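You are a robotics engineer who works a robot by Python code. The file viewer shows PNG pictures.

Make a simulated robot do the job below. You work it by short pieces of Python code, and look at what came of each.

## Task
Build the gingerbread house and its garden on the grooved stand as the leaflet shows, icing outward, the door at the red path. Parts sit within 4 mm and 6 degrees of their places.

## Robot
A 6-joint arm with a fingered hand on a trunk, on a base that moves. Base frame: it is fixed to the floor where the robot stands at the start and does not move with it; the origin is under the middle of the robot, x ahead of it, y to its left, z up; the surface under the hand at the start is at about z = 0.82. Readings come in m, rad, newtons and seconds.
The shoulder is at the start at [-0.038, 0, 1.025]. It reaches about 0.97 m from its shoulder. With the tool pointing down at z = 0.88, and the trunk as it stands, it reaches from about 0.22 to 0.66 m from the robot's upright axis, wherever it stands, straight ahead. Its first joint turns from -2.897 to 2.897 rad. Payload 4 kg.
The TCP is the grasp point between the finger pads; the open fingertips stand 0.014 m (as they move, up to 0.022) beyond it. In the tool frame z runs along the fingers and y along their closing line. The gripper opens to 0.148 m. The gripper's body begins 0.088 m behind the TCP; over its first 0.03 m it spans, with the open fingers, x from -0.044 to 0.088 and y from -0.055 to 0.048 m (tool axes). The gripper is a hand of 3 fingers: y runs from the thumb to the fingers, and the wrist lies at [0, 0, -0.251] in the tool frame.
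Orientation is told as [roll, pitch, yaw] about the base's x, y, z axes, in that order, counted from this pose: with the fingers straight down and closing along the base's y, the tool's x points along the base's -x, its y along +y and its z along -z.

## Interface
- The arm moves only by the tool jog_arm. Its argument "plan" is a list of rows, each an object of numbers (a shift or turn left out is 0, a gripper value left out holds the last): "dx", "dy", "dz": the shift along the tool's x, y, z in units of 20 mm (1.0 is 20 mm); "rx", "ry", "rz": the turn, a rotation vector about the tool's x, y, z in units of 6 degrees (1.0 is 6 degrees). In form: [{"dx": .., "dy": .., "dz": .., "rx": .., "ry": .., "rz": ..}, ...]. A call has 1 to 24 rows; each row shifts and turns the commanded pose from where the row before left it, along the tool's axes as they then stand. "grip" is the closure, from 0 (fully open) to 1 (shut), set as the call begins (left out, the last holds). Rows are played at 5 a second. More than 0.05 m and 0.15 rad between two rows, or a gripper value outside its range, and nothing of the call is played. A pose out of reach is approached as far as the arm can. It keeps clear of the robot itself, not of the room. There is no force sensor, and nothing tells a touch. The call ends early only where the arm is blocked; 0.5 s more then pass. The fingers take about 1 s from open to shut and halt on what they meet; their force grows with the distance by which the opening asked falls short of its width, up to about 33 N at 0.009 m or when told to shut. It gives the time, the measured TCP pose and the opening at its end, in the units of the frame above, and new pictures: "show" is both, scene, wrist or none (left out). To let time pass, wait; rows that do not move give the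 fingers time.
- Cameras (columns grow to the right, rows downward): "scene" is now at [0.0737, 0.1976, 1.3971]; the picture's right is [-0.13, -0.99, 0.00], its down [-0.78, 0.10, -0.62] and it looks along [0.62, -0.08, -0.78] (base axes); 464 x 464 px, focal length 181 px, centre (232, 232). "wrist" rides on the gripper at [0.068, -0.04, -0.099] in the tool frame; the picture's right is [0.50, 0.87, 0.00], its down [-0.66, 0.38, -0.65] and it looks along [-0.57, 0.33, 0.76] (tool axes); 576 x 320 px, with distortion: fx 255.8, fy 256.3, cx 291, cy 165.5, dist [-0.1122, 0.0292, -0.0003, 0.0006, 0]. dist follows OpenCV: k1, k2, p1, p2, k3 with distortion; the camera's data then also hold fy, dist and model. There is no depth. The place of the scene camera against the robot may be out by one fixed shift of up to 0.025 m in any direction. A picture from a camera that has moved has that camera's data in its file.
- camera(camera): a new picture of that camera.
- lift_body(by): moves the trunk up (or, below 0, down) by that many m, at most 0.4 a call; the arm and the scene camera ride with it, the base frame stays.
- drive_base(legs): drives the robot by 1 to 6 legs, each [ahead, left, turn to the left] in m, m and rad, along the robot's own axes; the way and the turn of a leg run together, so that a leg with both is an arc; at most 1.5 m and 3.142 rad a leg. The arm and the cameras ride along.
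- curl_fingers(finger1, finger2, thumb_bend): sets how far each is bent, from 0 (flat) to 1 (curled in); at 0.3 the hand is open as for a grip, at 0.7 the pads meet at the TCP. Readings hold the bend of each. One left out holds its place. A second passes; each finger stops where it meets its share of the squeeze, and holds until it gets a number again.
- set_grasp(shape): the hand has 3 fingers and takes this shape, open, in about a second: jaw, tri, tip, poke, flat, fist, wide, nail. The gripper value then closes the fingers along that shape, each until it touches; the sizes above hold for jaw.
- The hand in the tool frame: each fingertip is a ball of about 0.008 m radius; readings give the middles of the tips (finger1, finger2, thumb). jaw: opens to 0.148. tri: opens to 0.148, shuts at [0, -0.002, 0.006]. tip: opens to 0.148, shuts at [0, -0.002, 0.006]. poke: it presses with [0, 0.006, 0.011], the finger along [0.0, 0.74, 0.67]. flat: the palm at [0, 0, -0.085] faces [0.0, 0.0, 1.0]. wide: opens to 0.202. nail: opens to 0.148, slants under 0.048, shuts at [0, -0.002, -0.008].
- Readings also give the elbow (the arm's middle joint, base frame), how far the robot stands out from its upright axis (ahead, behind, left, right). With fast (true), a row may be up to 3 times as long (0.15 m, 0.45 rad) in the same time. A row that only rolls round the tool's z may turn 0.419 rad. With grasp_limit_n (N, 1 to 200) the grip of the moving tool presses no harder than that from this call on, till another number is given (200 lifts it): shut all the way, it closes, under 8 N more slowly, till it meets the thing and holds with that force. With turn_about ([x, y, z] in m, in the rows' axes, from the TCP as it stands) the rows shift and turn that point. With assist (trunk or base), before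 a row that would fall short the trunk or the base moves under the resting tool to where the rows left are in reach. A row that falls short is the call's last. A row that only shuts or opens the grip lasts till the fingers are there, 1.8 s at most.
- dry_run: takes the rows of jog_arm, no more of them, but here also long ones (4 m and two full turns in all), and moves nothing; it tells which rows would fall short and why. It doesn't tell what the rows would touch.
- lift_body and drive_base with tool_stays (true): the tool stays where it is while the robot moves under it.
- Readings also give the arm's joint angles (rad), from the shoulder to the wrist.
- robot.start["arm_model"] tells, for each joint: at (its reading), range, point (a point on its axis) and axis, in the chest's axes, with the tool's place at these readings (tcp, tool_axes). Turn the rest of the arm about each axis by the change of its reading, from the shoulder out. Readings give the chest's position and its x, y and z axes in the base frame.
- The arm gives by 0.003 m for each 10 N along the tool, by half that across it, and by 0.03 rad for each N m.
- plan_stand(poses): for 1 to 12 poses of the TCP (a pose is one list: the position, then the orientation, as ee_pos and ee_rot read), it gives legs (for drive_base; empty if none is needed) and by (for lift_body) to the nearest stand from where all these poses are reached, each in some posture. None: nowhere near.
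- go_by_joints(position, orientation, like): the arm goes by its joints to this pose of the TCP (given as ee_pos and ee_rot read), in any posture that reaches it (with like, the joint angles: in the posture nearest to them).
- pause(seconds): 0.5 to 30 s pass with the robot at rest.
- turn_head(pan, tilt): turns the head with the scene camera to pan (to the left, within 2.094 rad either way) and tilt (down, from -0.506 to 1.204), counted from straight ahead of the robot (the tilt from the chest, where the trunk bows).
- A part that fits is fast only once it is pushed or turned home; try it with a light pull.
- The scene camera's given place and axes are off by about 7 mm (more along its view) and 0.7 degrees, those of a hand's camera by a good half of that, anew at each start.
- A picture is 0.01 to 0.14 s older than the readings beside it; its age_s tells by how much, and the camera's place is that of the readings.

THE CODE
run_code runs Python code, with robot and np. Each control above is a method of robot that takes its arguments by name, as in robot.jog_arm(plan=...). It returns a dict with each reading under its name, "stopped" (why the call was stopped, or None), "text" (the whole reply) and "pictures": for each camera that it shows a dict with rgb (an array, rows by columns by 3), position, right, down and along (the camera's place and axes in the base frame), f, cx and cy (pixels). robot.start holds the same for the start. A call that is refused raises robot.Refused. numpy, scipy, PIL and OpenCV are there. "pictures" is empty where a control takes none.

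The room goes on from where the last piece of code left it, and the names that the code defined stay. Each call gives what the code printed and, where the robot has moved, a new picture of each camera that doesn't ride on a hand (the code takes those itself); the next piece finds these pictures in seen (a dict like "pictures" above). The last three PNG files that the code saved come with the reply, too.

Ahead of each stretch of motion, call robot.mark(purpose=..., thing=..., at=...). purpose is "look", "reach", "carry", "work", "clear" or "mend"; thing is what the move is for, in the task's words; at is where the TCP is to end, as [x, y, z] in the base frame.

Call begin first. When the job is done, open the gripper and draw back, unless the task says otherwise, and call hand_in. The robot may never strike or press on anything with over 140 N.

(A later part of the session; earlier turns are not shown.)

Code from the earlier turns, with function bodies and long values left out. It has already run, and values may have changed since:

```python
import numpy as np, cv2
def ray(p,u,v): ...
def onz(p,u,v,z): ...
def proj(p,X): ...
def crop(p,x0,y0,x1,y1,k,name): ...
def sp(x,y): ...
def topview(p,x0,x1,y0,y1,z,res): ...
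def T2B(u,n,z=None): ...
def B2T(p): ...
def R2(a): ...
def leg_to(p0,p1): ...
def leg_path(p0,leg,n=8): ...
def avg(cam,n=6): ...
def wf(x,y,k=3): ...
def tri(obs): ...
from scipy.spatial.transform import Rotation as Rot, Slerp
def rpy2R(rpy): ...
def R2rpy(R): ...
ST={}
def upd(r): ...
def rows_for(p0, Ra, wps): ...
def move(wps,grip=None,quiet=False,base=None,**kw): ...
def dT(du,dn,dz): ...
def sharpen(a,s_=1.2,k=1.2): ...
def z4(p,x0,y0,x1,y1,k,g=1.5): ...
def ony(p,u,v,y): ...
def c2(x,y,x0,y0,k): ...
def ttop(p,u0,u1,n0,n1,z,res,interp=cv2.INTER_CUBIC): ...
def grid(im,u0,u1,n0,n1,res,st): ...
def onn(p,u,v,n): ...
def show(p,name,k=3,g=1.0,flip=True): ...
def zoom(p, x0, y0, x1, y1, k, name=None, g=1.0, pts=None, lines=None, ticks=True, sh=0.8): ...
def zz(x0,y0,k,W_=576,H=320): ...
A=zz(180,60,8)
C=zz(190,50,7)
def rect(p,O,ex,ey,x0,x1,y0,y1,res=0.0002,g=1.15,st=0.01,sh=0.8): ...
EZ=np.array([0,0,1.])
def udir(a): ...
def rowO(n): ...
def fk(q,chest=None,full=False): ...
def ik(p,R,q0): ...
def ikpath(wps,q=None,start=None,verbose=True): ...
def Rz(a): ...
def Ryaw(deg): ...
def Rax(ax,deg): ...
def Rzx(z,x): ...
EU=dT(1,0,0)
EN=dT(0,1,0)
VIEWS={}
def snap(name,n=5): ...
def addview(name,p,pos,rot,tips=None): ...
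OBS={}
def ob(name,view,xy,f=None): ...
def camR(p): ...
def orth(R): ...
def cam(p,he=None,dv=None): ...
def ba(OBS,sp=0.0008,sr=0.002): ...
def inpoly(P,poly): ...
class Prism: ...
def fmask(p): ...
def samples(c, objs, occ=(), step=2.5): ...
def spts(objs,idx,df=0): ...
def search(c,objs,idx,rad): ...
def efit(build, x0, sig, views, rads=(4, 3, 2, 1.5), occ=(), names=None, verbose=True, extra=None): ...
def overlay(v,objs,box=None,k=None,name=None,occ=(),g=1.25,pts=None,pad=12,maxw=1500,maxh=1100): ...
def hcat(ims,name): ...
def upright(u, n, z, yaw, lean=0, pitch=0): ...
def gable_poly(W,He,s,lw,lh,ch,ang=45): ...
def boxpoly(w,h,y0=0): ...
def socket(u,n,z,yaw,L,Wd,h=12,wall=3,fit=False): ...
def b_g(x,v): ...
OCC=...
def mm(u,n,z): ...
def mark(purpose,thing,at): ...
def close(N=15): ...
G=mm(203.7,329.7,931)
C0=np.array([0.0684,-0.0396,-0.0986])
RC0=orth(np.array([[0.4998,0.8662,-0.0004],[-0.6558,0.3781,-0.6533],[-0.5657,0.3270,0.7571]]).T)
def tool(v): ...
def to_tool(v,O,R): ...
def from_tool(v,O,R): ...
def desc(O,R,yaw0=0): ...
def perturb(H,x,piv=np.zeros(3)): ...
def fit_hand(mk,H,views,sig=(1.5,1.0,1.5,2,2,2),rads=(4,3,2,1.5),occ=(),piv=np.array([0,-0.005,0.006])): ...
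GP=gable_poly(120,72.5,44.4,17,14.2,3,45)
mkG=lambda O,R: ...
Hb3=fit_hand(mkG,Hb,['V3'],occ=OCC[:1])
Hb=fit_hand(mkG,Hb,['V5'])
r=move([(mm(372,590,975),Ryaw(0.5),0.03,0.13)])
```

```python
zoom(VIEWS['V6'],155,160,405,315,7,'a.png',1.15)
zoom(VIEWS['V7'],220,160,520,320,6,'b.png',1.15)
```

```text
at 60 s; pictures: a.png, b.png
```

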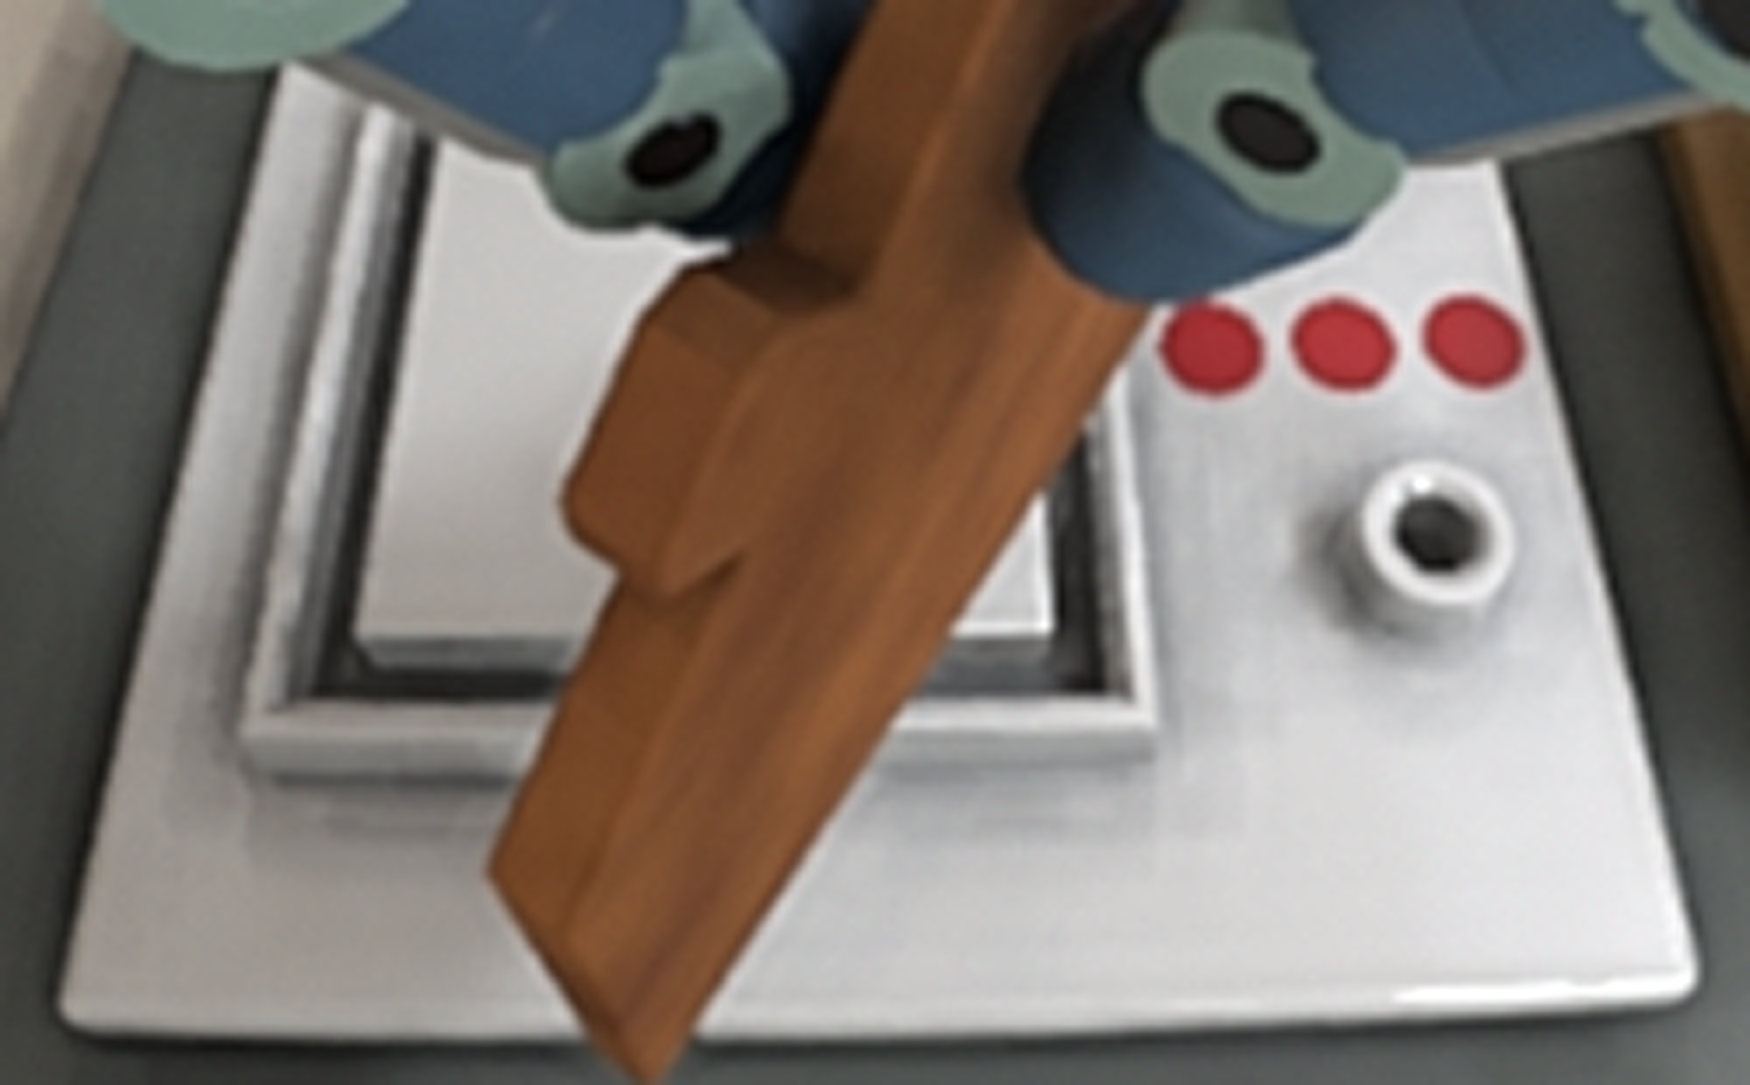

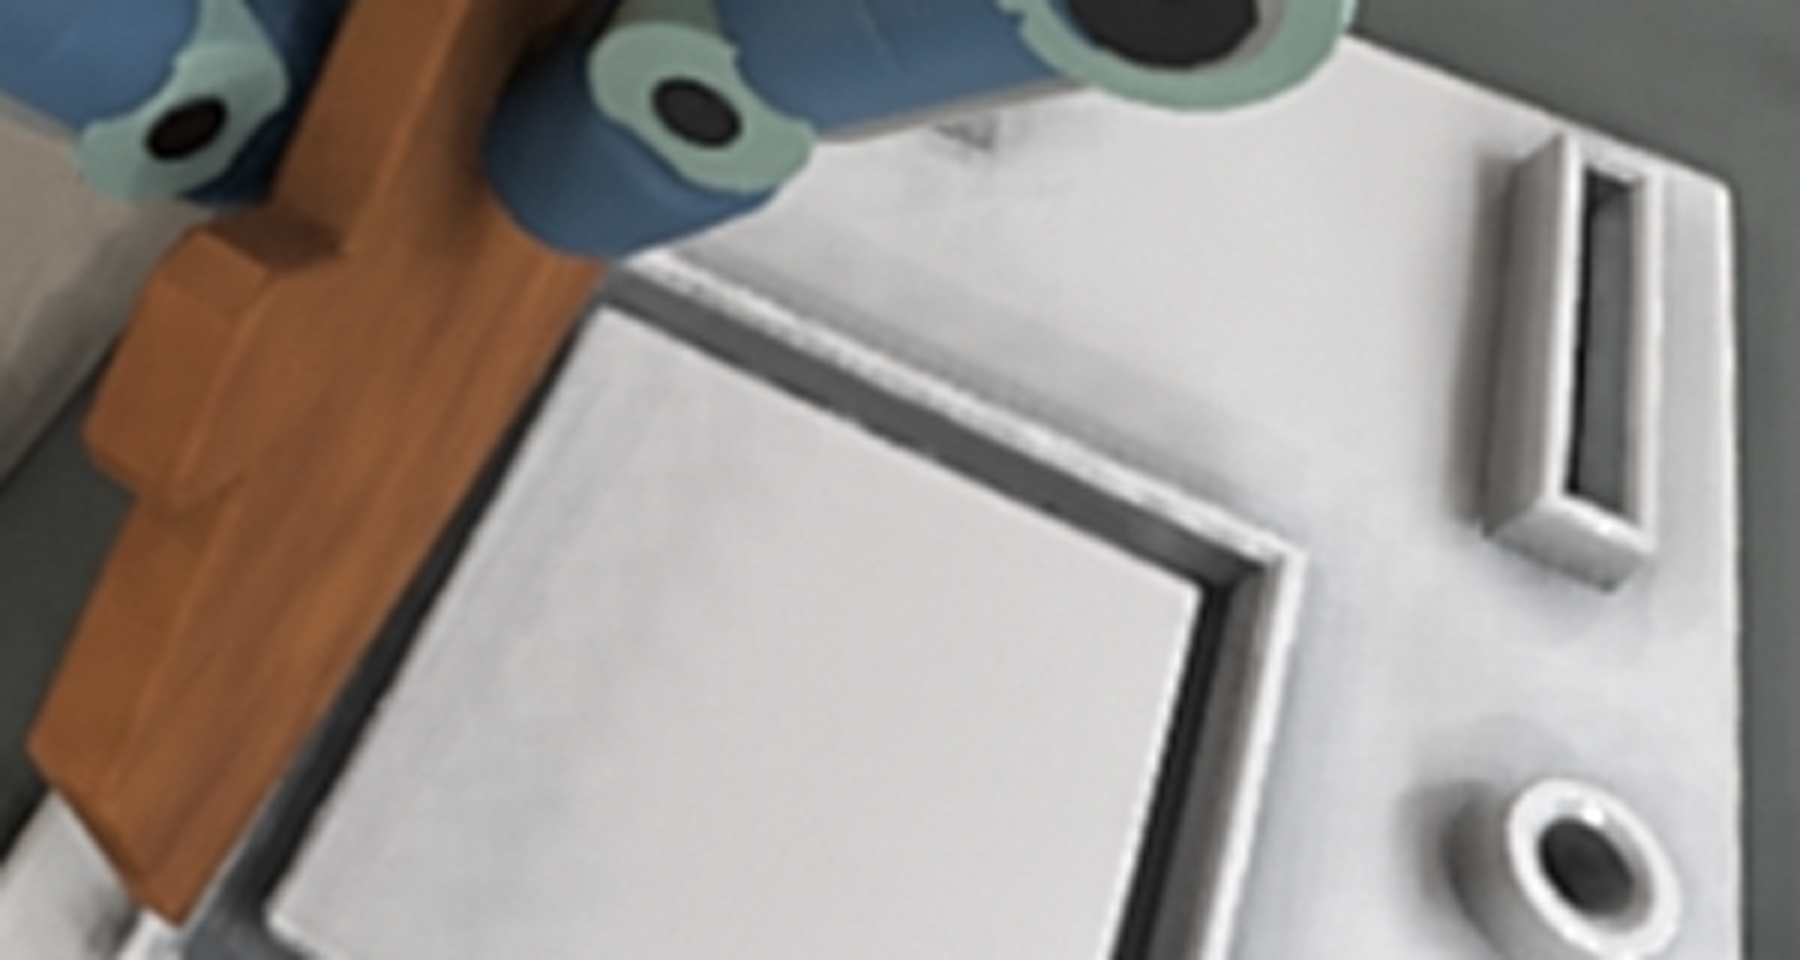

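```python
A6=zz(155,160,7); A7=zz(220,160,6)
for k,xy in dict(dot1=(1212,348),dot2=(1343,344),dot3=(1474,341),sock1=(1436,532),inBL=(353,636),inNL=(1052,632),rimBL=(240,738),rimNL=(1157,725)).items(): ob(k,'V6',xy,A6)
for k,xy in dict(treeslot=(768,355),standNR=(1043,318),spike=(1716,60),lh1=(1134,189),lh2=(1111,138),lh3=(1631,214),lh4=(1568,163)).items(): ob(k,'V6',xy)
for k,xy in dict(inBL=(264,918),inBR=(603,307),inNR=(1201,592),rimNR=(1307,548),standNR=(1730,184)).items(): ob(k,'V7',xy,A7)
for k,xy in dict(lh1=(1652,545),lh2=(1639,449)).items(): ob(k,'V7',xy)
for k,xy in dict(dot1=(830,446),dot2=(879,477),dot3=(931,510),sock1=(817,508),inBL=(468,317),inNL=(661,444),inNR=(868,316)).items(): ob(k,'W0',xy,C)
for k,xy in dict(inBR=(1190,70),inNR=(1226,229)).items(): ob(k,'W5',xy,A)
ob('sock2','V7',(1592,868),A7)
OBS['rackFR']=[o for o in OBS['rackFR'] if o[0]!='W0']
for v in VIEWS: VIEWS[v].pop('dv',None)
import io,contextlib
buf=io.StringIO()
with contextlib.redirect_stdout(buf): he,PTS,dvs=ba(OBS,0.0005,0.0015)
print('\n'.join(l for l in buf.getvalue().split('\n') if not l.startswith(('bg_','fg_','r1_','r2_'))))
for k in ('inBL','inNL','rimBL','rimNL','inBR','inNR','rimNR'):
    for o in OBS[k]:
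        if o[0] in('V6','V7'): print(k,o[0],[(B2T(onz(cam(VIEWS[o[0]],he,dvs[o[0]]),o[1],o[2],z))*1000).round(1)[:2] for z in (0.844,0.848)])
```

```text
he mm [ 5.27  0.59 -0.52] deg [0.02 0.06 0.03] sd [0.74 2.67 3.06 1.73 1.81 1.6 ]
V1 [ 0.2  0.3 -0.8  0.4 -0.6  1.4]
V2 [ 0.   0.   0.2 -0.3  0.1 -0.3]
V6 [ 0.3 -0.5 -0.7  0.7  1.9  1.6]
V7 [ -0.9   0.5   6.9 -29.1  -2.9  -6. ]
W0 [0.2 0.4 0.1 2.9 0.4 1.1]
W5 [-0.2  0.   0.1 -0.5  2.1  0.2]
W6 [ 0.3 -1.1 -0.1 -1.2 -1.  -1. ]
treeslot [0.5174 0.5476 0.8462] 4 0.3
standFR [0.562  0.624  0.8324] 3 0.6
fenceR [0.5425 0.4321 0.8456] 2 0.3
fenceL [0.4727 0.4321 0.8449] 2 0.2
grooveNR [0.4315 0.4817 0.8454] 2 0.2
rackFL [0.1089 0.3642 0.8292] 3 0.3
standNR [0.565  0.4003 0.8343] 5 11.3
standFL [0.2735 0.6242 0.8262] 2 0.3
standNL [0.2774 0.4029 0.8233] 2 0.6
rackFR [0.4659 0.359  0.8282] 3 0.4
spike [0.533  0.161  0.9963] 4 0.5
lh1 [0.6142 0.3543 0.8828] 6 23.2
lh2 [0.6742 0.3533 0.8827] 6 20.7
lh3 [0.6068 0.0489 0.8862] 3 0.4
lh4 [0.6671 0.0483 0.8862] 3 0.4
sock2 [0.4127 0.4207 0.8552] 3 2.4
tcorner [-7.000e-04 -1.120e-02  8.195e-01] 3 0.5
cane1 [0.382  0.0406 0.8986] 2 0.2
chA [0.3445 0.0296 0.8828] 2 0.6
chB [0.2987 0.0298 0.8849] 3 0.3
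chC [0.299  0.0534 0.8851] 3 0.7
chD [0.3455 0.0529 0.8848] 2 0.1
dot1 [0.3746 0.4547 0.834 ] 2 0.2
dot2 [0.3754 0.4326 0.8336] 2 0.2
dot3 [0.3762 0.4101 0.8328] 2 0.3
sock1 [0.337  0.4268 0.8468] 2 0.4
inBL [0.3191 0.5815 0.8508] 3 1.0
inNL [0.3225 0.4844 0.8468] 2 0.2
inBR [0.4259 0.582  0.8488] 2 0.1
inNR [0.4268 0.4797 0.851 ] 3 1.8

inBL V6 [array([321.6, 584.7]), array([320.2, 583.4])]
inBL V7 [array([319.8, 581.7]), array([319.5, 581.4])]
inNL V6 [array([323.5, 484.2]), array([322. , 484.6])]
rimBL V6 [array([306.6, 598. ]), array([305.4, 596.6])]
rimNL V6 [array([310.1, 470.2]), array([308.9, 470.7])]
inBR V7 [array([428.6, 582.5]), array([426.4, 582.1])]
inNR V7 [array([431.2, 477.1]), array([429. , 478.5])]
rimNR V7 [array([447.3, 462.5]), array([444.8, 464.1])]
at 60 s; pictures: none, as the robot has not moved
```

```python
for k in ('lh1','lh2'): OBS[k]=[o for o in OBS[k] if o[0]!='V7']
def runba(skip=('bg_','fg_','r1_','r2_','lh','ch')):
    buf=io.StringIO()
    with contextlib.redirect_stdout(buf): out=ba(OBS,0.0005,0.0015)
    print('\n'.join(l for l in buf.getvalue().split('\n') if not l.startswith(skip))); return out
he,PTS,dvs=runba()
for k in ('inBL','inNL','rimBL','rimNL','inBR','inNR','rimNR'):
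    for o in OBS[k]:
        if o[0] in('V6','V7'): print(k,o[0],[(B2T(onz(cam(VIEWS[o[0]],he,dvs[o[0]]),o[1],o[2],z))*1000).round(1)[:2] for z in (0.844,0.848)])
```

```text
he mm [ 3.26 -0.1   0.05] deg [-0.09  0.4  -0.07] sd [0.64 2.65 3.05 1.58 1.51 1.32]
V1 [ 0.3  0.1 -0.7  0.8 -0.2  0.1]
V2 [-0.1 -0.1  0.2 -0.4 -0.1 -0.2]
V6 [-0.4  0.1  0.1 -0.7  0.7 -0.7]
V7 [ 0.1 -0.1 -0.1  0.3  0.2 -0.4]
W0 [-0.   0.1  0.2  1.2 -0.6  0.5]
W5 [-0.   0.2  0.2 -0.2 -0.2  1.1]
W6 [ 0.1 -0.3  0.1 -0.4 -0.7 -0.2]
treeslot [0.5144 0.5472 0.8491] 4 0.5
standFR [0.5583 0.6238 0.8351] 3 0.4
fenceR [0.5398 0.4325 0.8475] 2 0.3
fenceL [0.4704 0.4322 0.8468] 2 0.2
grooveNR [0.429  0.4813 0.8476] 2 0.2
rackFL [0.1087 0.3638 0.8299] 3 0.2
standNR [0.5635 0.4021 0.8339] 5 1.0
standFL [0.2709 0.6222 0.8295] 2 0.4
standNL [0.2761 0.4025 0.8249] 2 0.7
rackFR [0.464  0.3587 0.831 ] 3 0.3
spike [0.5322 0.1618 0.9967] 4 0.7
sock2 [0.412  0.4275 0.8487] 3 0.1
tcorner [ 0.001  -0.012   0.8198] 3 0.2
cane1 [0.3823 0.0414 0.8995] 2 0.1
dot1 [0.3737 0.4547 0.8355] 2 0.0
dot2 [0.3746 0.4327 0.835 ] 2 0.0
dot3 [0.3755 0.4102 0.8341] 2 0.1
sock1 [0.3364 0.4268 0.848 ] 2 0.2
inBL [0.3192 0.5825 0.8494] 3 0.3
inNL [0.3218 0.484  0.8481] 2 0.0
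inBR [0.4221 0.5843 0.8486] 2 0.4
inNR [0.4243 0.4854 0.8477] 3 0.2

inBL V6 [array([321.3, 584.2]), array([319.9, 583. ])]
inBL V7 [array([319.6, 583.2]), array([319.3, 582.7])]
inNL V6 [array([323.4, 483.7]), array([321.9, 484. ])]
rimBL V6 [array([306.2, 597.6]), array([305.1, 596.1])]
rimNL V6 [array([310. , 469.6]), array([308.8, 470.1])]
inBR V7 [array([424.4, 584.9]), array([422.2, 584.4])]
inNR V7 [array([426.2, 484.4]), array([424. , 485.6])]
rimNR V7 [array([441.3, 470.8]), array([438.8, 472.2])]
at 60 s; pictures: none, as the robot has not moved
```

```python
HE=he.copy()
for v in dvs: VIEWS[v]['dv']=dvs[v]
def b_st(x,v=None):
    u,n,yaw,zt,Li,Wi,Lo,Wo,gw=x
    r_=udir(yaw); R=np.stack([r_,np.cross(EZ,r_),EZ],1); h=zt-832
    O=mm(u,n,zt-h/2)
    return [Prism(boxpoly(Li,Wi,-Wi/2),h/1000,O,R),Prism(boxpoly(Lo,Wo,-Wo/2),h/1000,O,R,holes=[boxpoly(Li+2*gw,Wi+2*gw,-Wi/2-gw)],fit=False)]
Hb6=fit_hand(mkG,Hb,['V6'])
Hb=fit_hand(mkG,Hb6,['V7'])
def b_st2(x,v): 
    o=b_st(x); o[0].t=0.0002; o[0].O[2]=x[3]/1000-0.0001
    if v in('V6','V7'):
        g=mkG(*from_tool(v,*(Hb if v=='V7' else Hb6)))[0]; g.fit=False; o.append(g)
    return o[:1]+o[2:]
sx=efit(b_st2,[371.85,534.05,1.15,848.3,102.7,98.7,130,126,10.3],[1,1,.5,1,1,1,.01,.01,.01],['W0','V6','V7'],rads=(2,1.5),names='u n yaw z Li Wi'.split()+['-']*3)
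g=mkG(*from_tool('V7',*Hb))
o=b_st(sx); o[1].fit=True
overlay('V7',g+o,box=(210,90,460,320),k=5,name='a.png')
# roof slots in the front view
def roof_poly(L,H,nw,nd): return np.array([[L/2,0],[L/2,H],[nw/2,H],[nw/2,H-nd],[-nw/2,H-nd],[-nw/2,H],[-L/2,H],[-L/2,0]])/1000
def mk_roof(sh,O,R):
    L,H,nw,nd,sp_,sw,s0,s1,t=sh
    return Prism(roof_poly(L,H,nw,nd),t/1000,O,R,holes=[boxpoly(sw,s1-s0,s0)+[k*sp_/1000,0] for k in(-1,1)])
def b_r(x,v): return [mk_roof(x[:9],*upright(x[9],x[10],830,x[11],x[12])),mk_roof(x[:9],*upright(x[13],x[14],830,x[15],x[16]))]
def occs(v):
    o=[socket(199,233.5,830,-0.8,150,11),socket(370,231,830,-0.8,150,11)]
    o.append(mkG(*upright(369.8,333.0,830,-0.7,0.5))[0])
    if v in('V3','V2','V1','W0','W5'): o.append(mkG(*upright(203.7,333.1,830,-0.9,0))[0])
    for q in o: q.fit=False
    return o
rx=efit(lambda x,v:b_r(x,v)+occs(v),[146,101,23,7,54,11,47,68,7,199,233.5,-1,0,370.5,231,-1,0],[2,2,2,2,1,1,2,2,.5,2,2,1,1,2,2,1,1],['W5','V1','V2','V3','V4','V6'],rads=(3,2,1.5),names='L H nw nd sp sw s0 s1 t u n yaw lean u n yaw lean'.split())
hcat([overlay('V3',b_r(rx,0)+occs('V3'),k=4),overlay('V2',b_r(rx,0)+occs('V2'),k=4)],'b.png')
```

```text
{'V6': 280} rms 0.33
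x=-0.88(0.13) y=1.17(0.09) z=0.78(0.22) rx=0.00(0.06) ry=1.59(0.11) rz=1.10(0.10)
 in hand [ 6.000e-01 -1.000e-01  1.018e+02] | world u,n,z=[309.6 500.1 897.5] yaw 147.77 lean -2.11 pitch 0.90
{'V7': 281} rms 0.32
x=0.14(0.13) y=-0.03(0.09) z=-0.36(0.21) rx=0.62(0.07) ry=-0.54(0.11) rz=0.22(0.10)
 in hand [ -0.2  -1.2 101.5] | world u,n,z=[370.9 588.3 873.4] yaw 178.04 lean -1.47 pitch 0.51
{'W0': 78, 'V6': 108, 'V7': 234} rms 0.19
u=372.09(0.17) n=534.37(0.06) yaw=1.17(0.09) z=848.33(0.31) Li=102.79(0.18) Wi=99.47(0.18) -=130.00(0.01) -=126.00(0.01) -=10.30(0.01)
a.png box (210, 90, 460, 320) k 5
{'W5': 232, 'V1': 242, 'V2': 306, 'V3': 416, 'V4': 370, 'V6': 96} rms 0.39
L=147.13(0.20) H=101.08(0.12) nw=24.40(0.46) nd=8.39(0.16) sp=53.79(0.10) sw=11.05(0.10) s0=44.76(0.24) s1=65.83(0.18) t=7.00(0.09) u=199.59(0.10) n=233.94(0.30) yaw=-0.84(0.07) lean=0.06(0.18) u=370.73(0.12) n=232.32(0.37) yaw=-0.25(0.18) lean=0.43(0.22)
at 60 s; pictures: a.png, b.png
```

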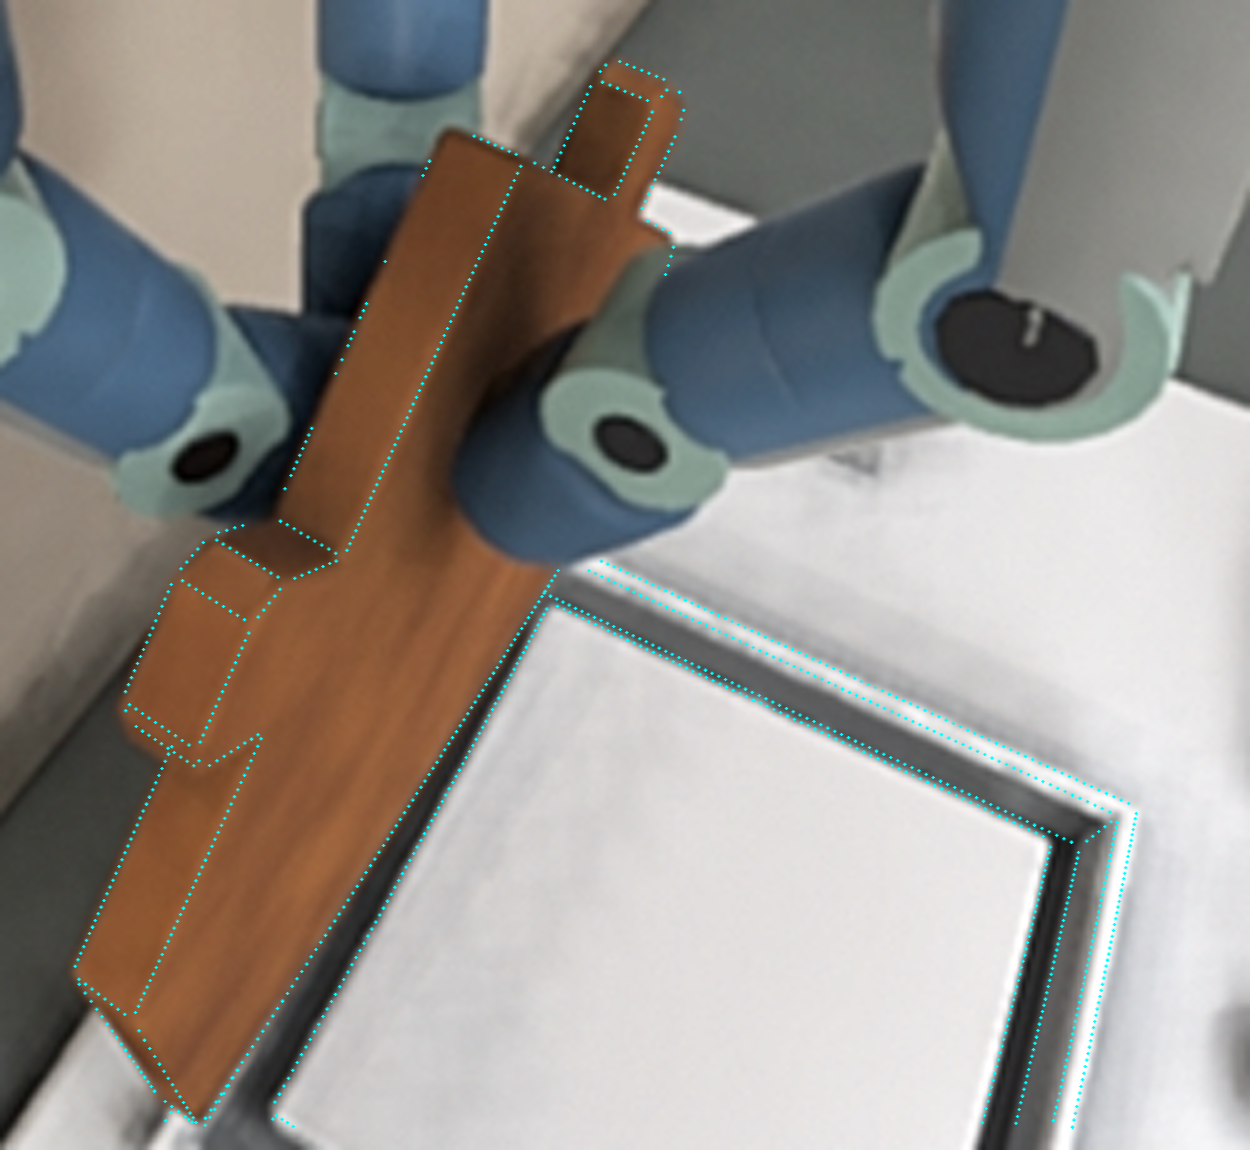

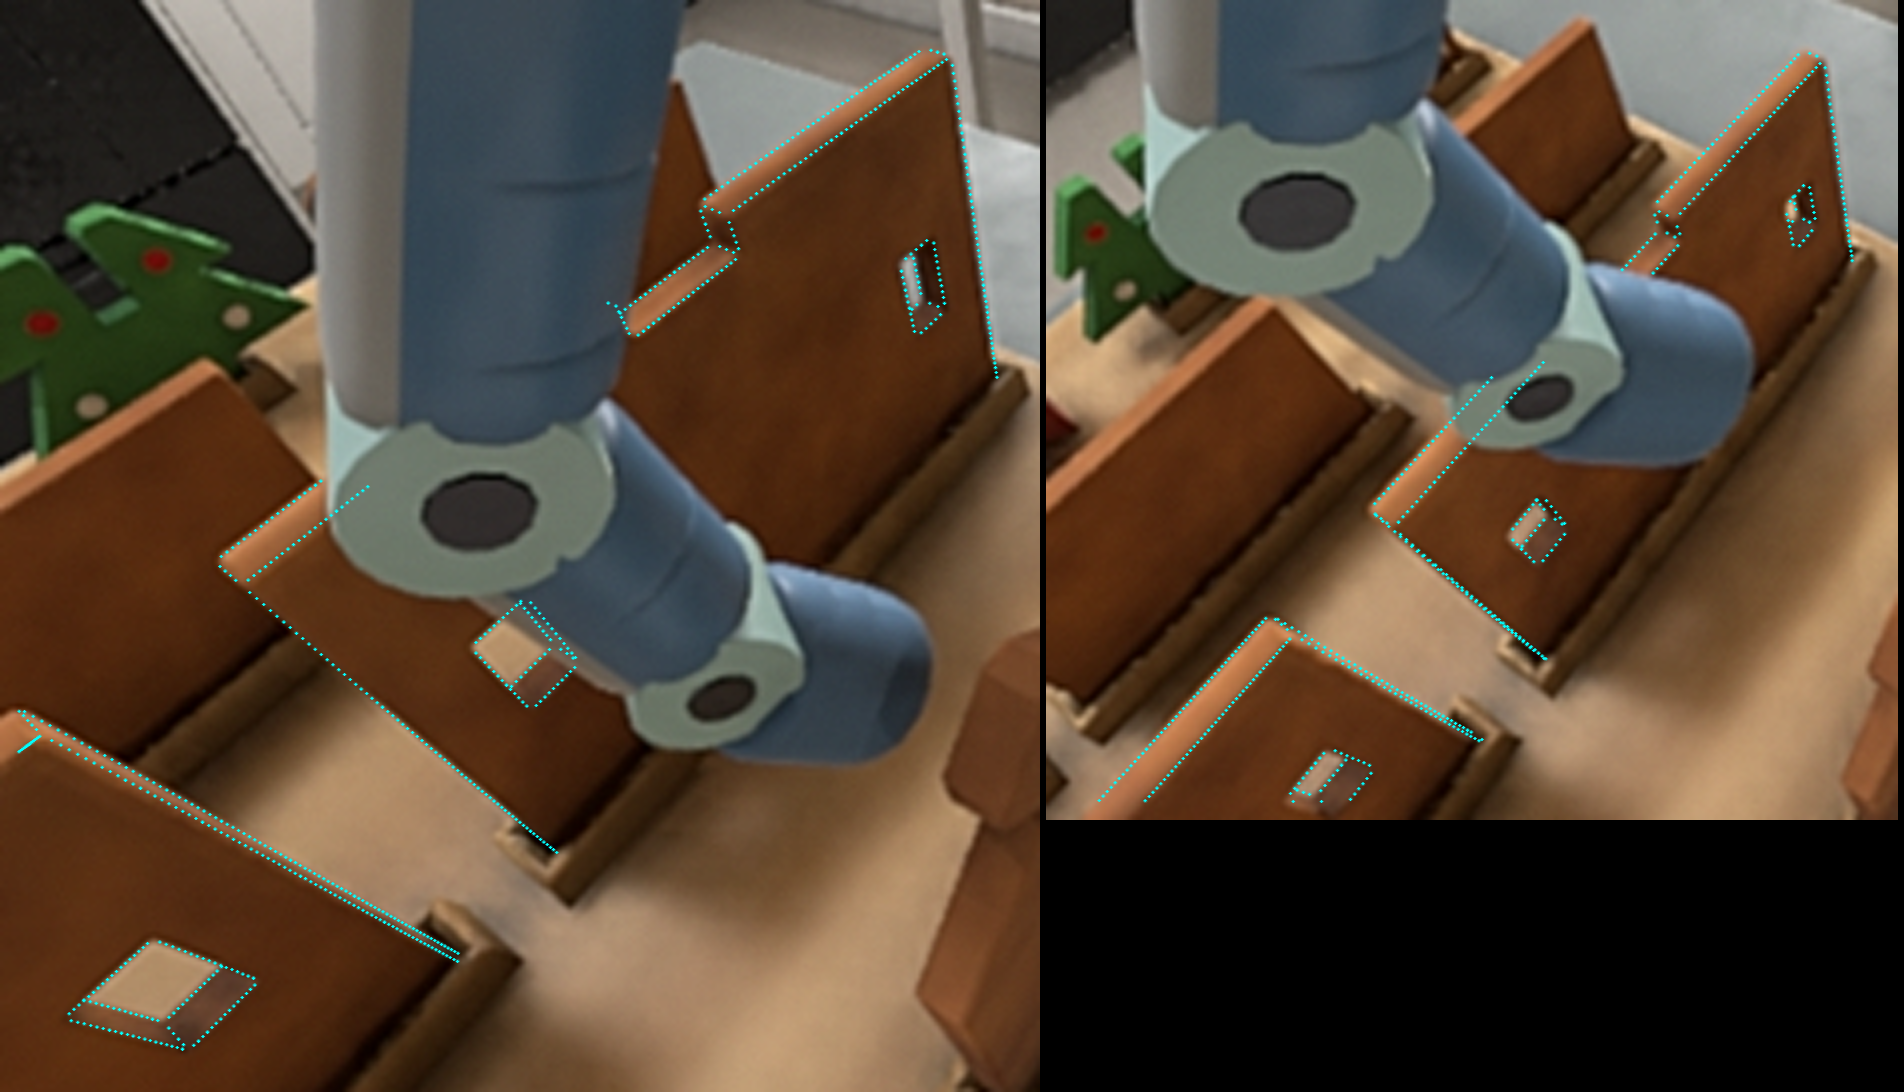

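```python
HC=np.array([372.1,534.3]); HY=1.17
def house(x,y,z,yaw=0,lean=0,pitch=0):
    q=HC+R2(np.radians(HY))@np.array([x,y]); return upright(q[0],q[1],z,HY+yaw,lean,pitch)
def tcp_for(OR,H):
    R=OR[1]@H[1].T; return OR[0]-R@H[0],R
def hl(O,R=None):
    t=B2T(O)*1000; q=R2(-np.radians(HY))@(t[:2]-HC); return np.array([q[0],q[1],t[2]]).round(1)
def tcps(H,targets):
    return [(*tcp_for(t[0],H),*t[1:]) for t in targets]
r=move(tcps(Hb,[(house(0,54,853,180),0.01,0.03)]),base=tool('V7'))
snap('V8'); Hb=fit_hand(mkG,Hb,['V8'],rads=(3,2,1.5)); print(hl(from_tool('V8',*Hb)[0]))
def stand_objs():
    o=b_st([*HC,HY,848.3,102.8,99.4,130,126,10.2]); o[1].fit=True; return o
overlay('V8',mkG(*from_tool('V8',*Hb))+stand_objs(),box=(210,160,370,320),k=7,name='a.png');
```

```text
rows 3 t 61.3 stopped None T [0.3709 0.5928 0.9537] err mm [ 1.1  0.  -0.7] rot [-0.024, -0.005, -0.226] w 0.0053
{'V8': 280} rms 0.30
x=0.05(0.13) y=-0.09(0.09) z=0.09(0.22) rx=-0.45(0.06) ry=0.01(0.11) rz=-0.27(0.10)
 in hand [-1.000e-01 -5.000e-01  1.016e+02] | world u,n,z=[372.6 588.2 853.3] yaw -178.40 lean -0.73 pitch 0.00
[  1.6  53.9 853.3]
a.png box (210, 160, 370, 320) k 7
at 61 s; pictures: scene, a.png
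```

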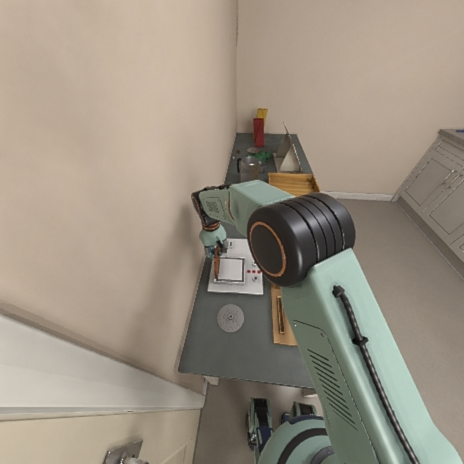

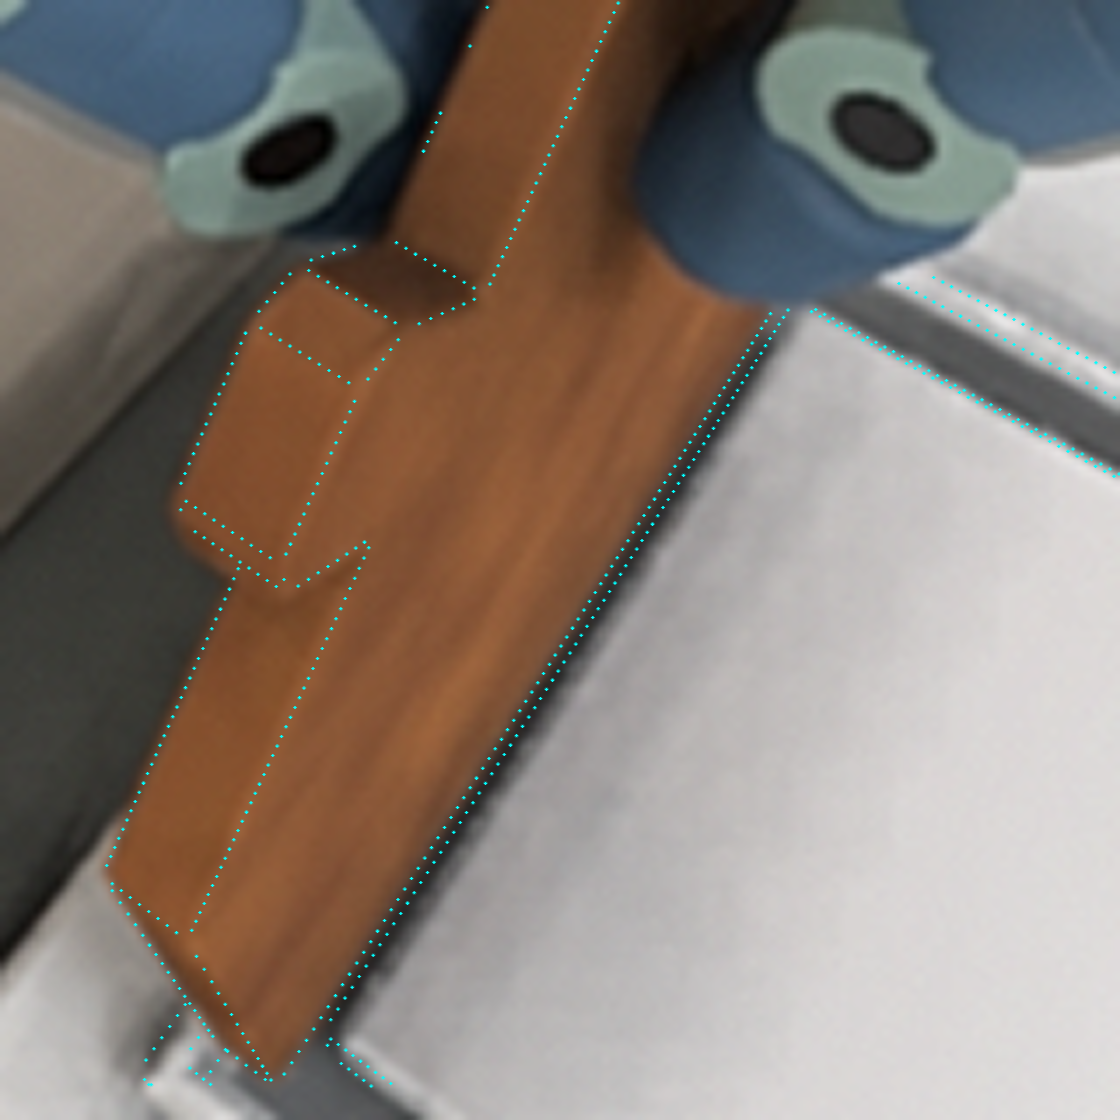

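```python
r=move(tcps(Hb,[(house(0.2,53.7,849,180),0.01,0.03),(house(0.2,53.7,832,180),0.006,0.03)]),base=tool('V8'))
snap('V9'); print(r['fingertips'])
def rim_occ():
    o=stand_objs()
    for q in o: q.fit=False
    return o
Hb2=fit_hand(mkG,Hb,['V9'],rads=(3,2,1.5),occ=rim_occ()); print(hl(from_tool('V9',*Hb2)[0]))
overlay('V9',mkG(*from_tool('V9',*Hb2))+stand_objs(),box=(200,90,400,320),k=5,name='a.png');
```

```text
rows 4 t 62.6 stopped None T [0.3703 0.593  0.9347] err mm [0.4 0.6 1.2] rot [-0.032, -0.007, -0.236] w 0.0053
[[0.0051, 0.0061, 0.0043], [-0.0064, 0.005, 0.0063], [0.0006, -0.0134, 0.0062]]
{'V9': 236} rms 0.30
x=0.01(0.13) y=0.14(0.10) z=-0.41(0.20) rx=0.28(0.16) ry=0.07(0.12) rz=-0.16(0.12)
 in hand [  0.   -0.8 101.2] | world u,n,z=[371.8 588.  835. ] yaw -178.81 lean -0.00 pitch -0.07
[8.00e-01 5.37e+01 8.35e+02]
a.png box (200, 90, 400, 320) k 5
at 63 s; pictures: scene, a.png
```

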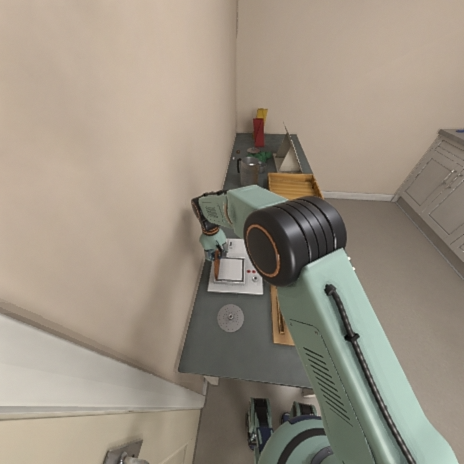

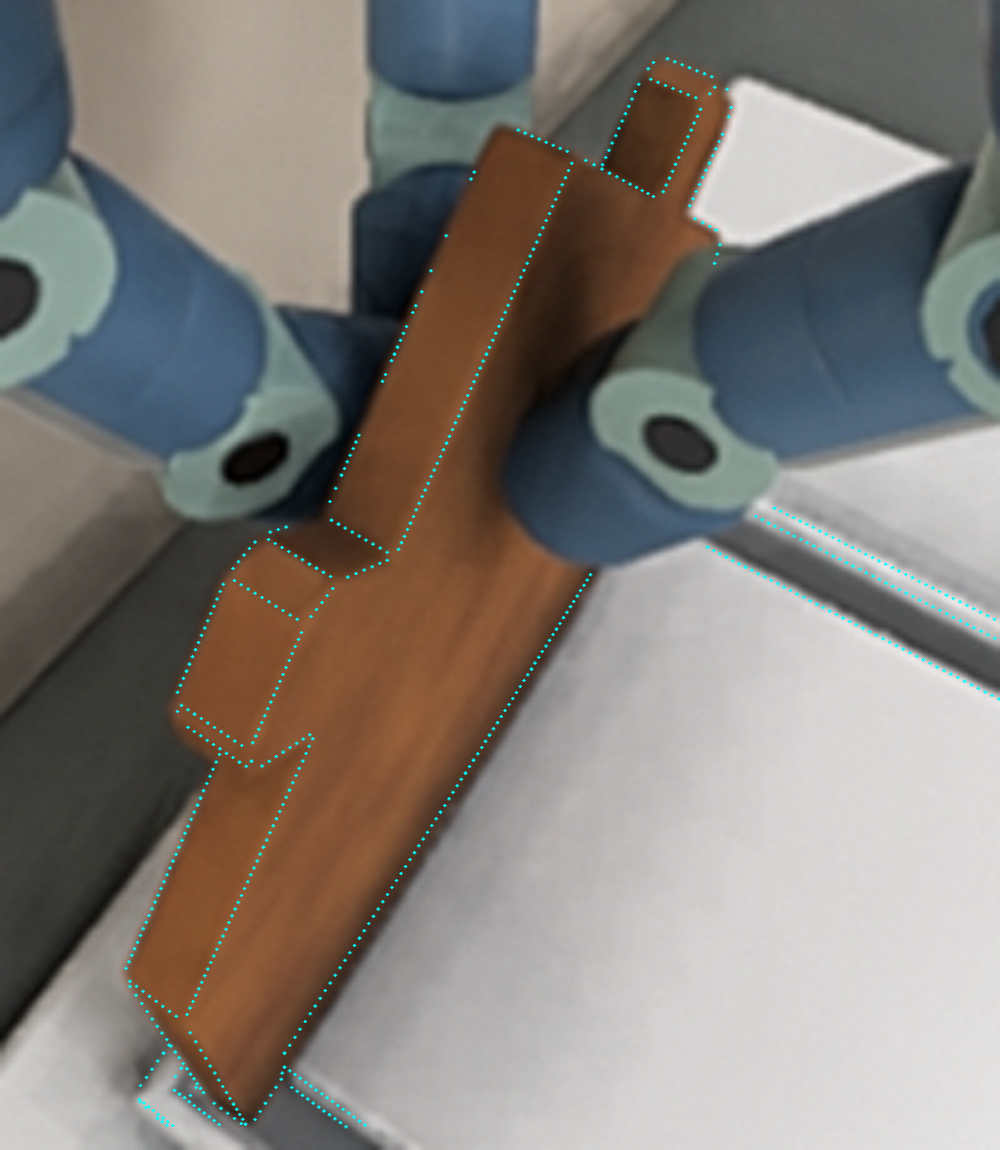

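```python
def release(g=0.62):
    r=upd(robot.jog_arm(plan=[{'dx':0}],grip=g)); print('open w',r['gripper_width'],r['stopped']); return r
mark('clear','the back gable',ST['p']+[0,0,0.075])
release(0.62)
snap('V10')
r=move([(ST['p']+[0,0,0.075],None,0.025)])
snap('V11')
def refine(v,objs,occ=(),sp=0.8,sr=2.0,rads=(3,2,1.5)):
    # corrects this view's pose against things that stand still
    p=VIEWS[v]; p.pop('dv',None); t0,R0_=tool(v)
    def b(x,vv):
        Rd=Rot.from_rotvec(np.array(x[3:])/1000).as_matrix(); out=[]
        for o in objs:
            q=Prism(o.poly,o.t,p['tcp']+Rd.T@(o.O-p['tcp']-np.array(x[:3])/1000),Rd.T@o.R,o.holes,o.name,o.fit); out.append(q)
        return out
    x=efit(b,np.zeros(6),[sp]*3+[sr]*3,[v],rads=rads,occ=occ,names='x y z rx ry rz'.split()); p['dv']=x/1000
def flat(poly,u,n,z,yaw,name=''):
    r_=udir(yaw); return Prism(poly,0.0002,mm(u,n,z-0.1),np.stack([r_,np.cross(EZ,r_),EZ],1),name=name)
def circle(d,n=20): a=np.arange(n)*2*np.pi/n; return np.stack([np.cos(a),np.sin(a)],1)*d/2000
def nofit(objs):
    for q in objs: q.fit=False
    return objs
def stand_ref():
    return [flat(boxpoly(102.8,99.2,-49.6),*HC,848.3,HY)]
def fit_world(mk,x0,views,sig=(1,1,1,1,1.5,1),occ=(),rads=(3,2,1.5),frame=house):
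    x=efit(lambda x,v:mk(*frame(*x)),x0,sig,views,rads=rads,occ=occ,names='x y z yaw lean pitch'.split()); return x
bgx=[0.5,54,834,180,0,0]
for v in ('V10','V11'):
    refine(v,stand_ref(),occ=mkG(*house(*bgx)))
bgx=fit_world(mkG,bgx,['V10','V11'],occ=rim_occ())
hcat([overlay(v,mkG(*house(*bgx))+stand_objs(),box=(200,90,440,320),k=4) for v in('V10','V11')],'a.png')
```

```text
open w 0.0564 None
rows 3 t 64.9 stopped None T [0.3685 0.5932 1.0064] err mm [-0.6 -0.1 -1.1] rot [-0.038, -0.009, -0.237] w 0.0564
{'V10': 248} rms 0.30
x=-1.55(0.25) y=0.71(0.19) z=1.66(0.24) rx=-0.26(1.81) ry=1.40(1.88) rz=-2.67(1.26)
{'V11': 192} rms 0.29
x=-0.30(0.38) y=0.38(0.31) z=2.18(0.43) rx=-0.81(1.78) ry=0.42(1.84) rz=-2.37(1.55)
{'V10': 266, 'V11': 211} rms 0.34
x=-0.99(0.20) y=54.88(0.15) z=835.91(0.28) yaw=179.82(0.08) lean=0.24(0.09) pitch=0.19(0.13)
at 65 s; pictures: scene, a.png
```

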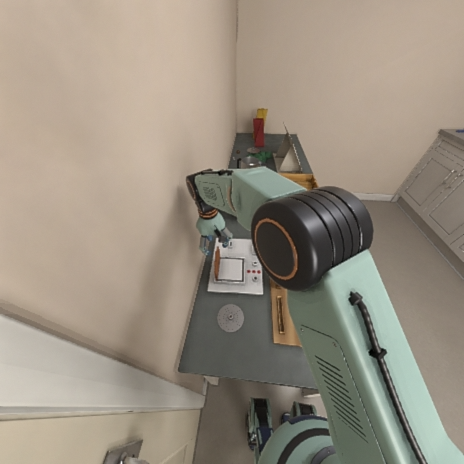

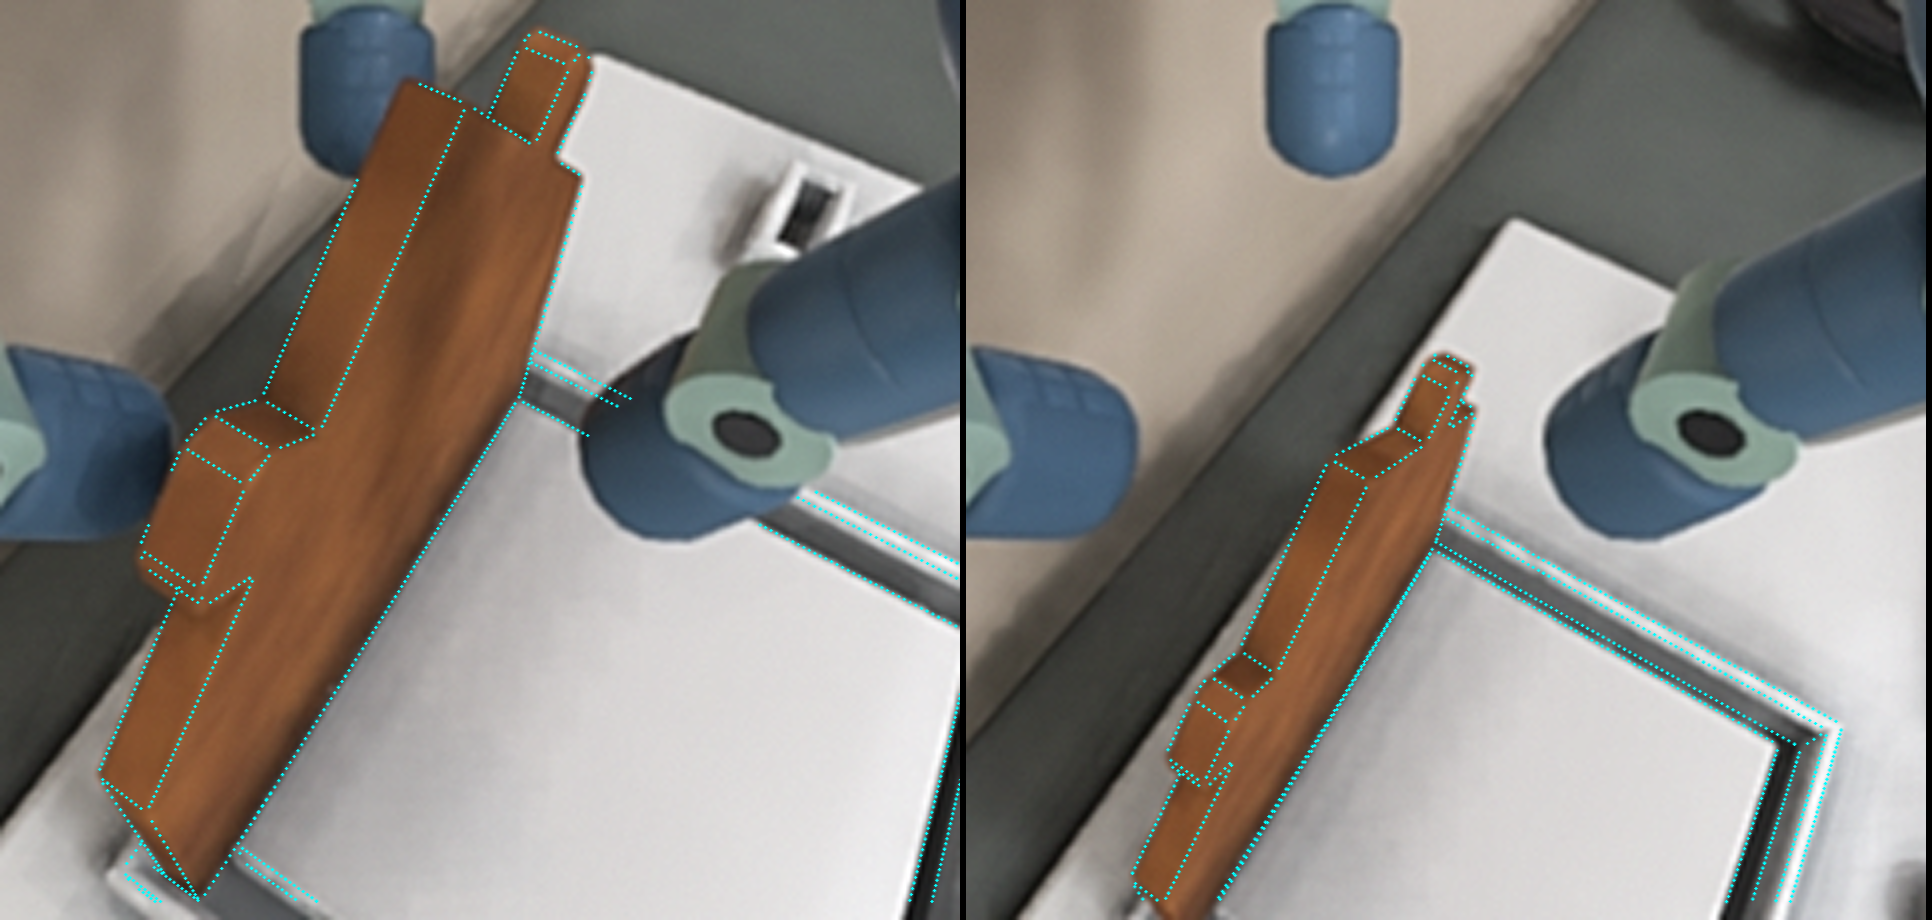

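```python
mark('reach','the front gable',mm(370,337.6,931))
r=move([(mm(370,337.6,1000),Ryaw(-0.7),0.04)])
snap('V12')
OCC[1]=socket(369.8,332.6,830,-0.7,124,11)
fgx=fit_world(mkG,[369.8,332.6,830,-0.7,0,0],['V12'],sig=(1,1,1,1,.3,.3),occ=OCC[1:2],frame=upright)
overlay('V12',mkG(*upright(*fgx)),occ=OCC[1:2],k=5,name='a.png',pad=30)
print((B2T(tool('V12')[0])*1000).round(1))
```

```text
rows 7 t 66.7 stopped None T [0.3713 0.3379 1.0008] err mm [ 1.3 -0.   0.8] rot [0.002, 0.005, -0.307] w 0.0564
{'V12': 166} rms 0.46
x=368.63(0.55) y=331.48(0.30) z=829.27(0.61) yaw=-0.72(0.15) lean=0.13(0.16) pitch=0.14(0.23)
a.png box (219, 147, 361, 320) k 5
[370.2 337.8 999.5]
at 67 s; pictures: scene, a.png
```

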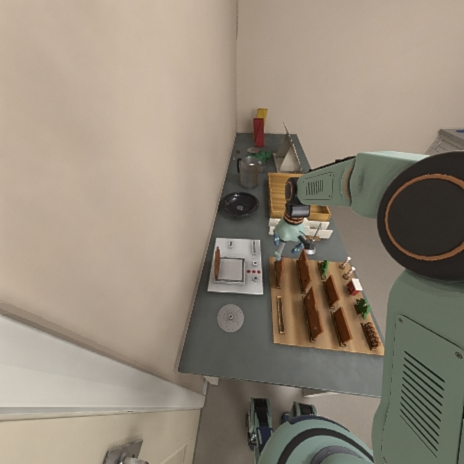

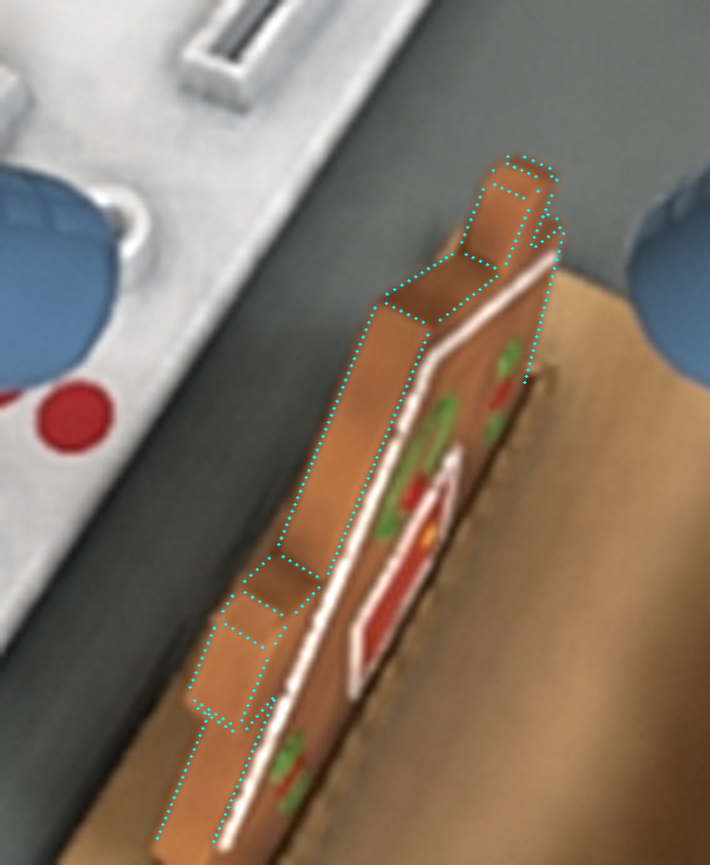

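```python
r=move([(mm(369.0,336.5,931),Ryaw(-0.7),0.02)],base=tool('V12'))
close(15); snap('V13')
Hf=fit_hand(mkG,to_tool('V13',*upright(369,331.6,830,-0.7)),['V13'],occ=OCC[1:2],sig=(1,1.5,1,1.5,1,1.5))
mark('carry','the front gable',mm(373,485,935))
r=move([(ST['p']+[0,0,0.02],None,0.012),(ST['p']+dT(0,0.01,0.05),None,0.02),(mm(373,450,980),Ryaw(1.17),0.035),(mm(373.2,484.5,966),None,0.02)])
snap('V14')
Hf=fit_hand(mkG,Hf,['V14']); print(hl(from_tool('V14',*Hf)[0]))
overlay('V14',mkG(*from_tool('V14',*Hf))+stand_objs()+mkG(*house(*bgx)),box=(120,60,440,320),k=4,name='a.png');
```

```text
rows 4 t 67.9 stopped None T [0.3691 0.3359 0.9321] err mm [-0.1 -0.6  1.1] rot [0.001, -0.001, -0.306] w 0.0564
closed: w 0.0066 [0.7, 0.7, 0.67] [[0.0051, 0.0068, 0.0069], [-0.0075, 0.0059, 0.0056], [0.0001, -0.0136, 0.0061]] T [368.9 335.9 932.1] [0.0, 0.0, -0.307] None
{'V13': 244} rms 0.39
x=-1.01(0.12) y=-0.72(0.12) z=-0.51(0.25) rx=-0.43(0.19) ry=0.00(0.14) rz=0.09(0.13)
 in hand [  0.5  -4.  102.2] | world u,n,z=[370.  331.6 830.5] yaw -0.79 lean 0.43 pitch -0.00
rows 9 t 72.3 stopped None T [0.3752 0.4847 0.967 ] err mm [ 2.  -0.4  1. ] rot [-0.001, -0.004, -0.269] w 0.0066
{'V14': 294} rms 0.37
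x=0.12(0.12) y=0.02(0.08) z=-0.57(0.20) rx=-1.45(0.06) ry=0.26(0.12) rz=0.05(0.10)
 in hand [  1.   -1.5 101.6] | world u,n,z=[374.4 484.5 865.4] yaw 1.28 lean 1.96 pitch -0.16
[  1.3 -49.9 865.4]
a.png box (120, 60, 440, 320) k 4
at 72 s; pictures: scene, a.png
```

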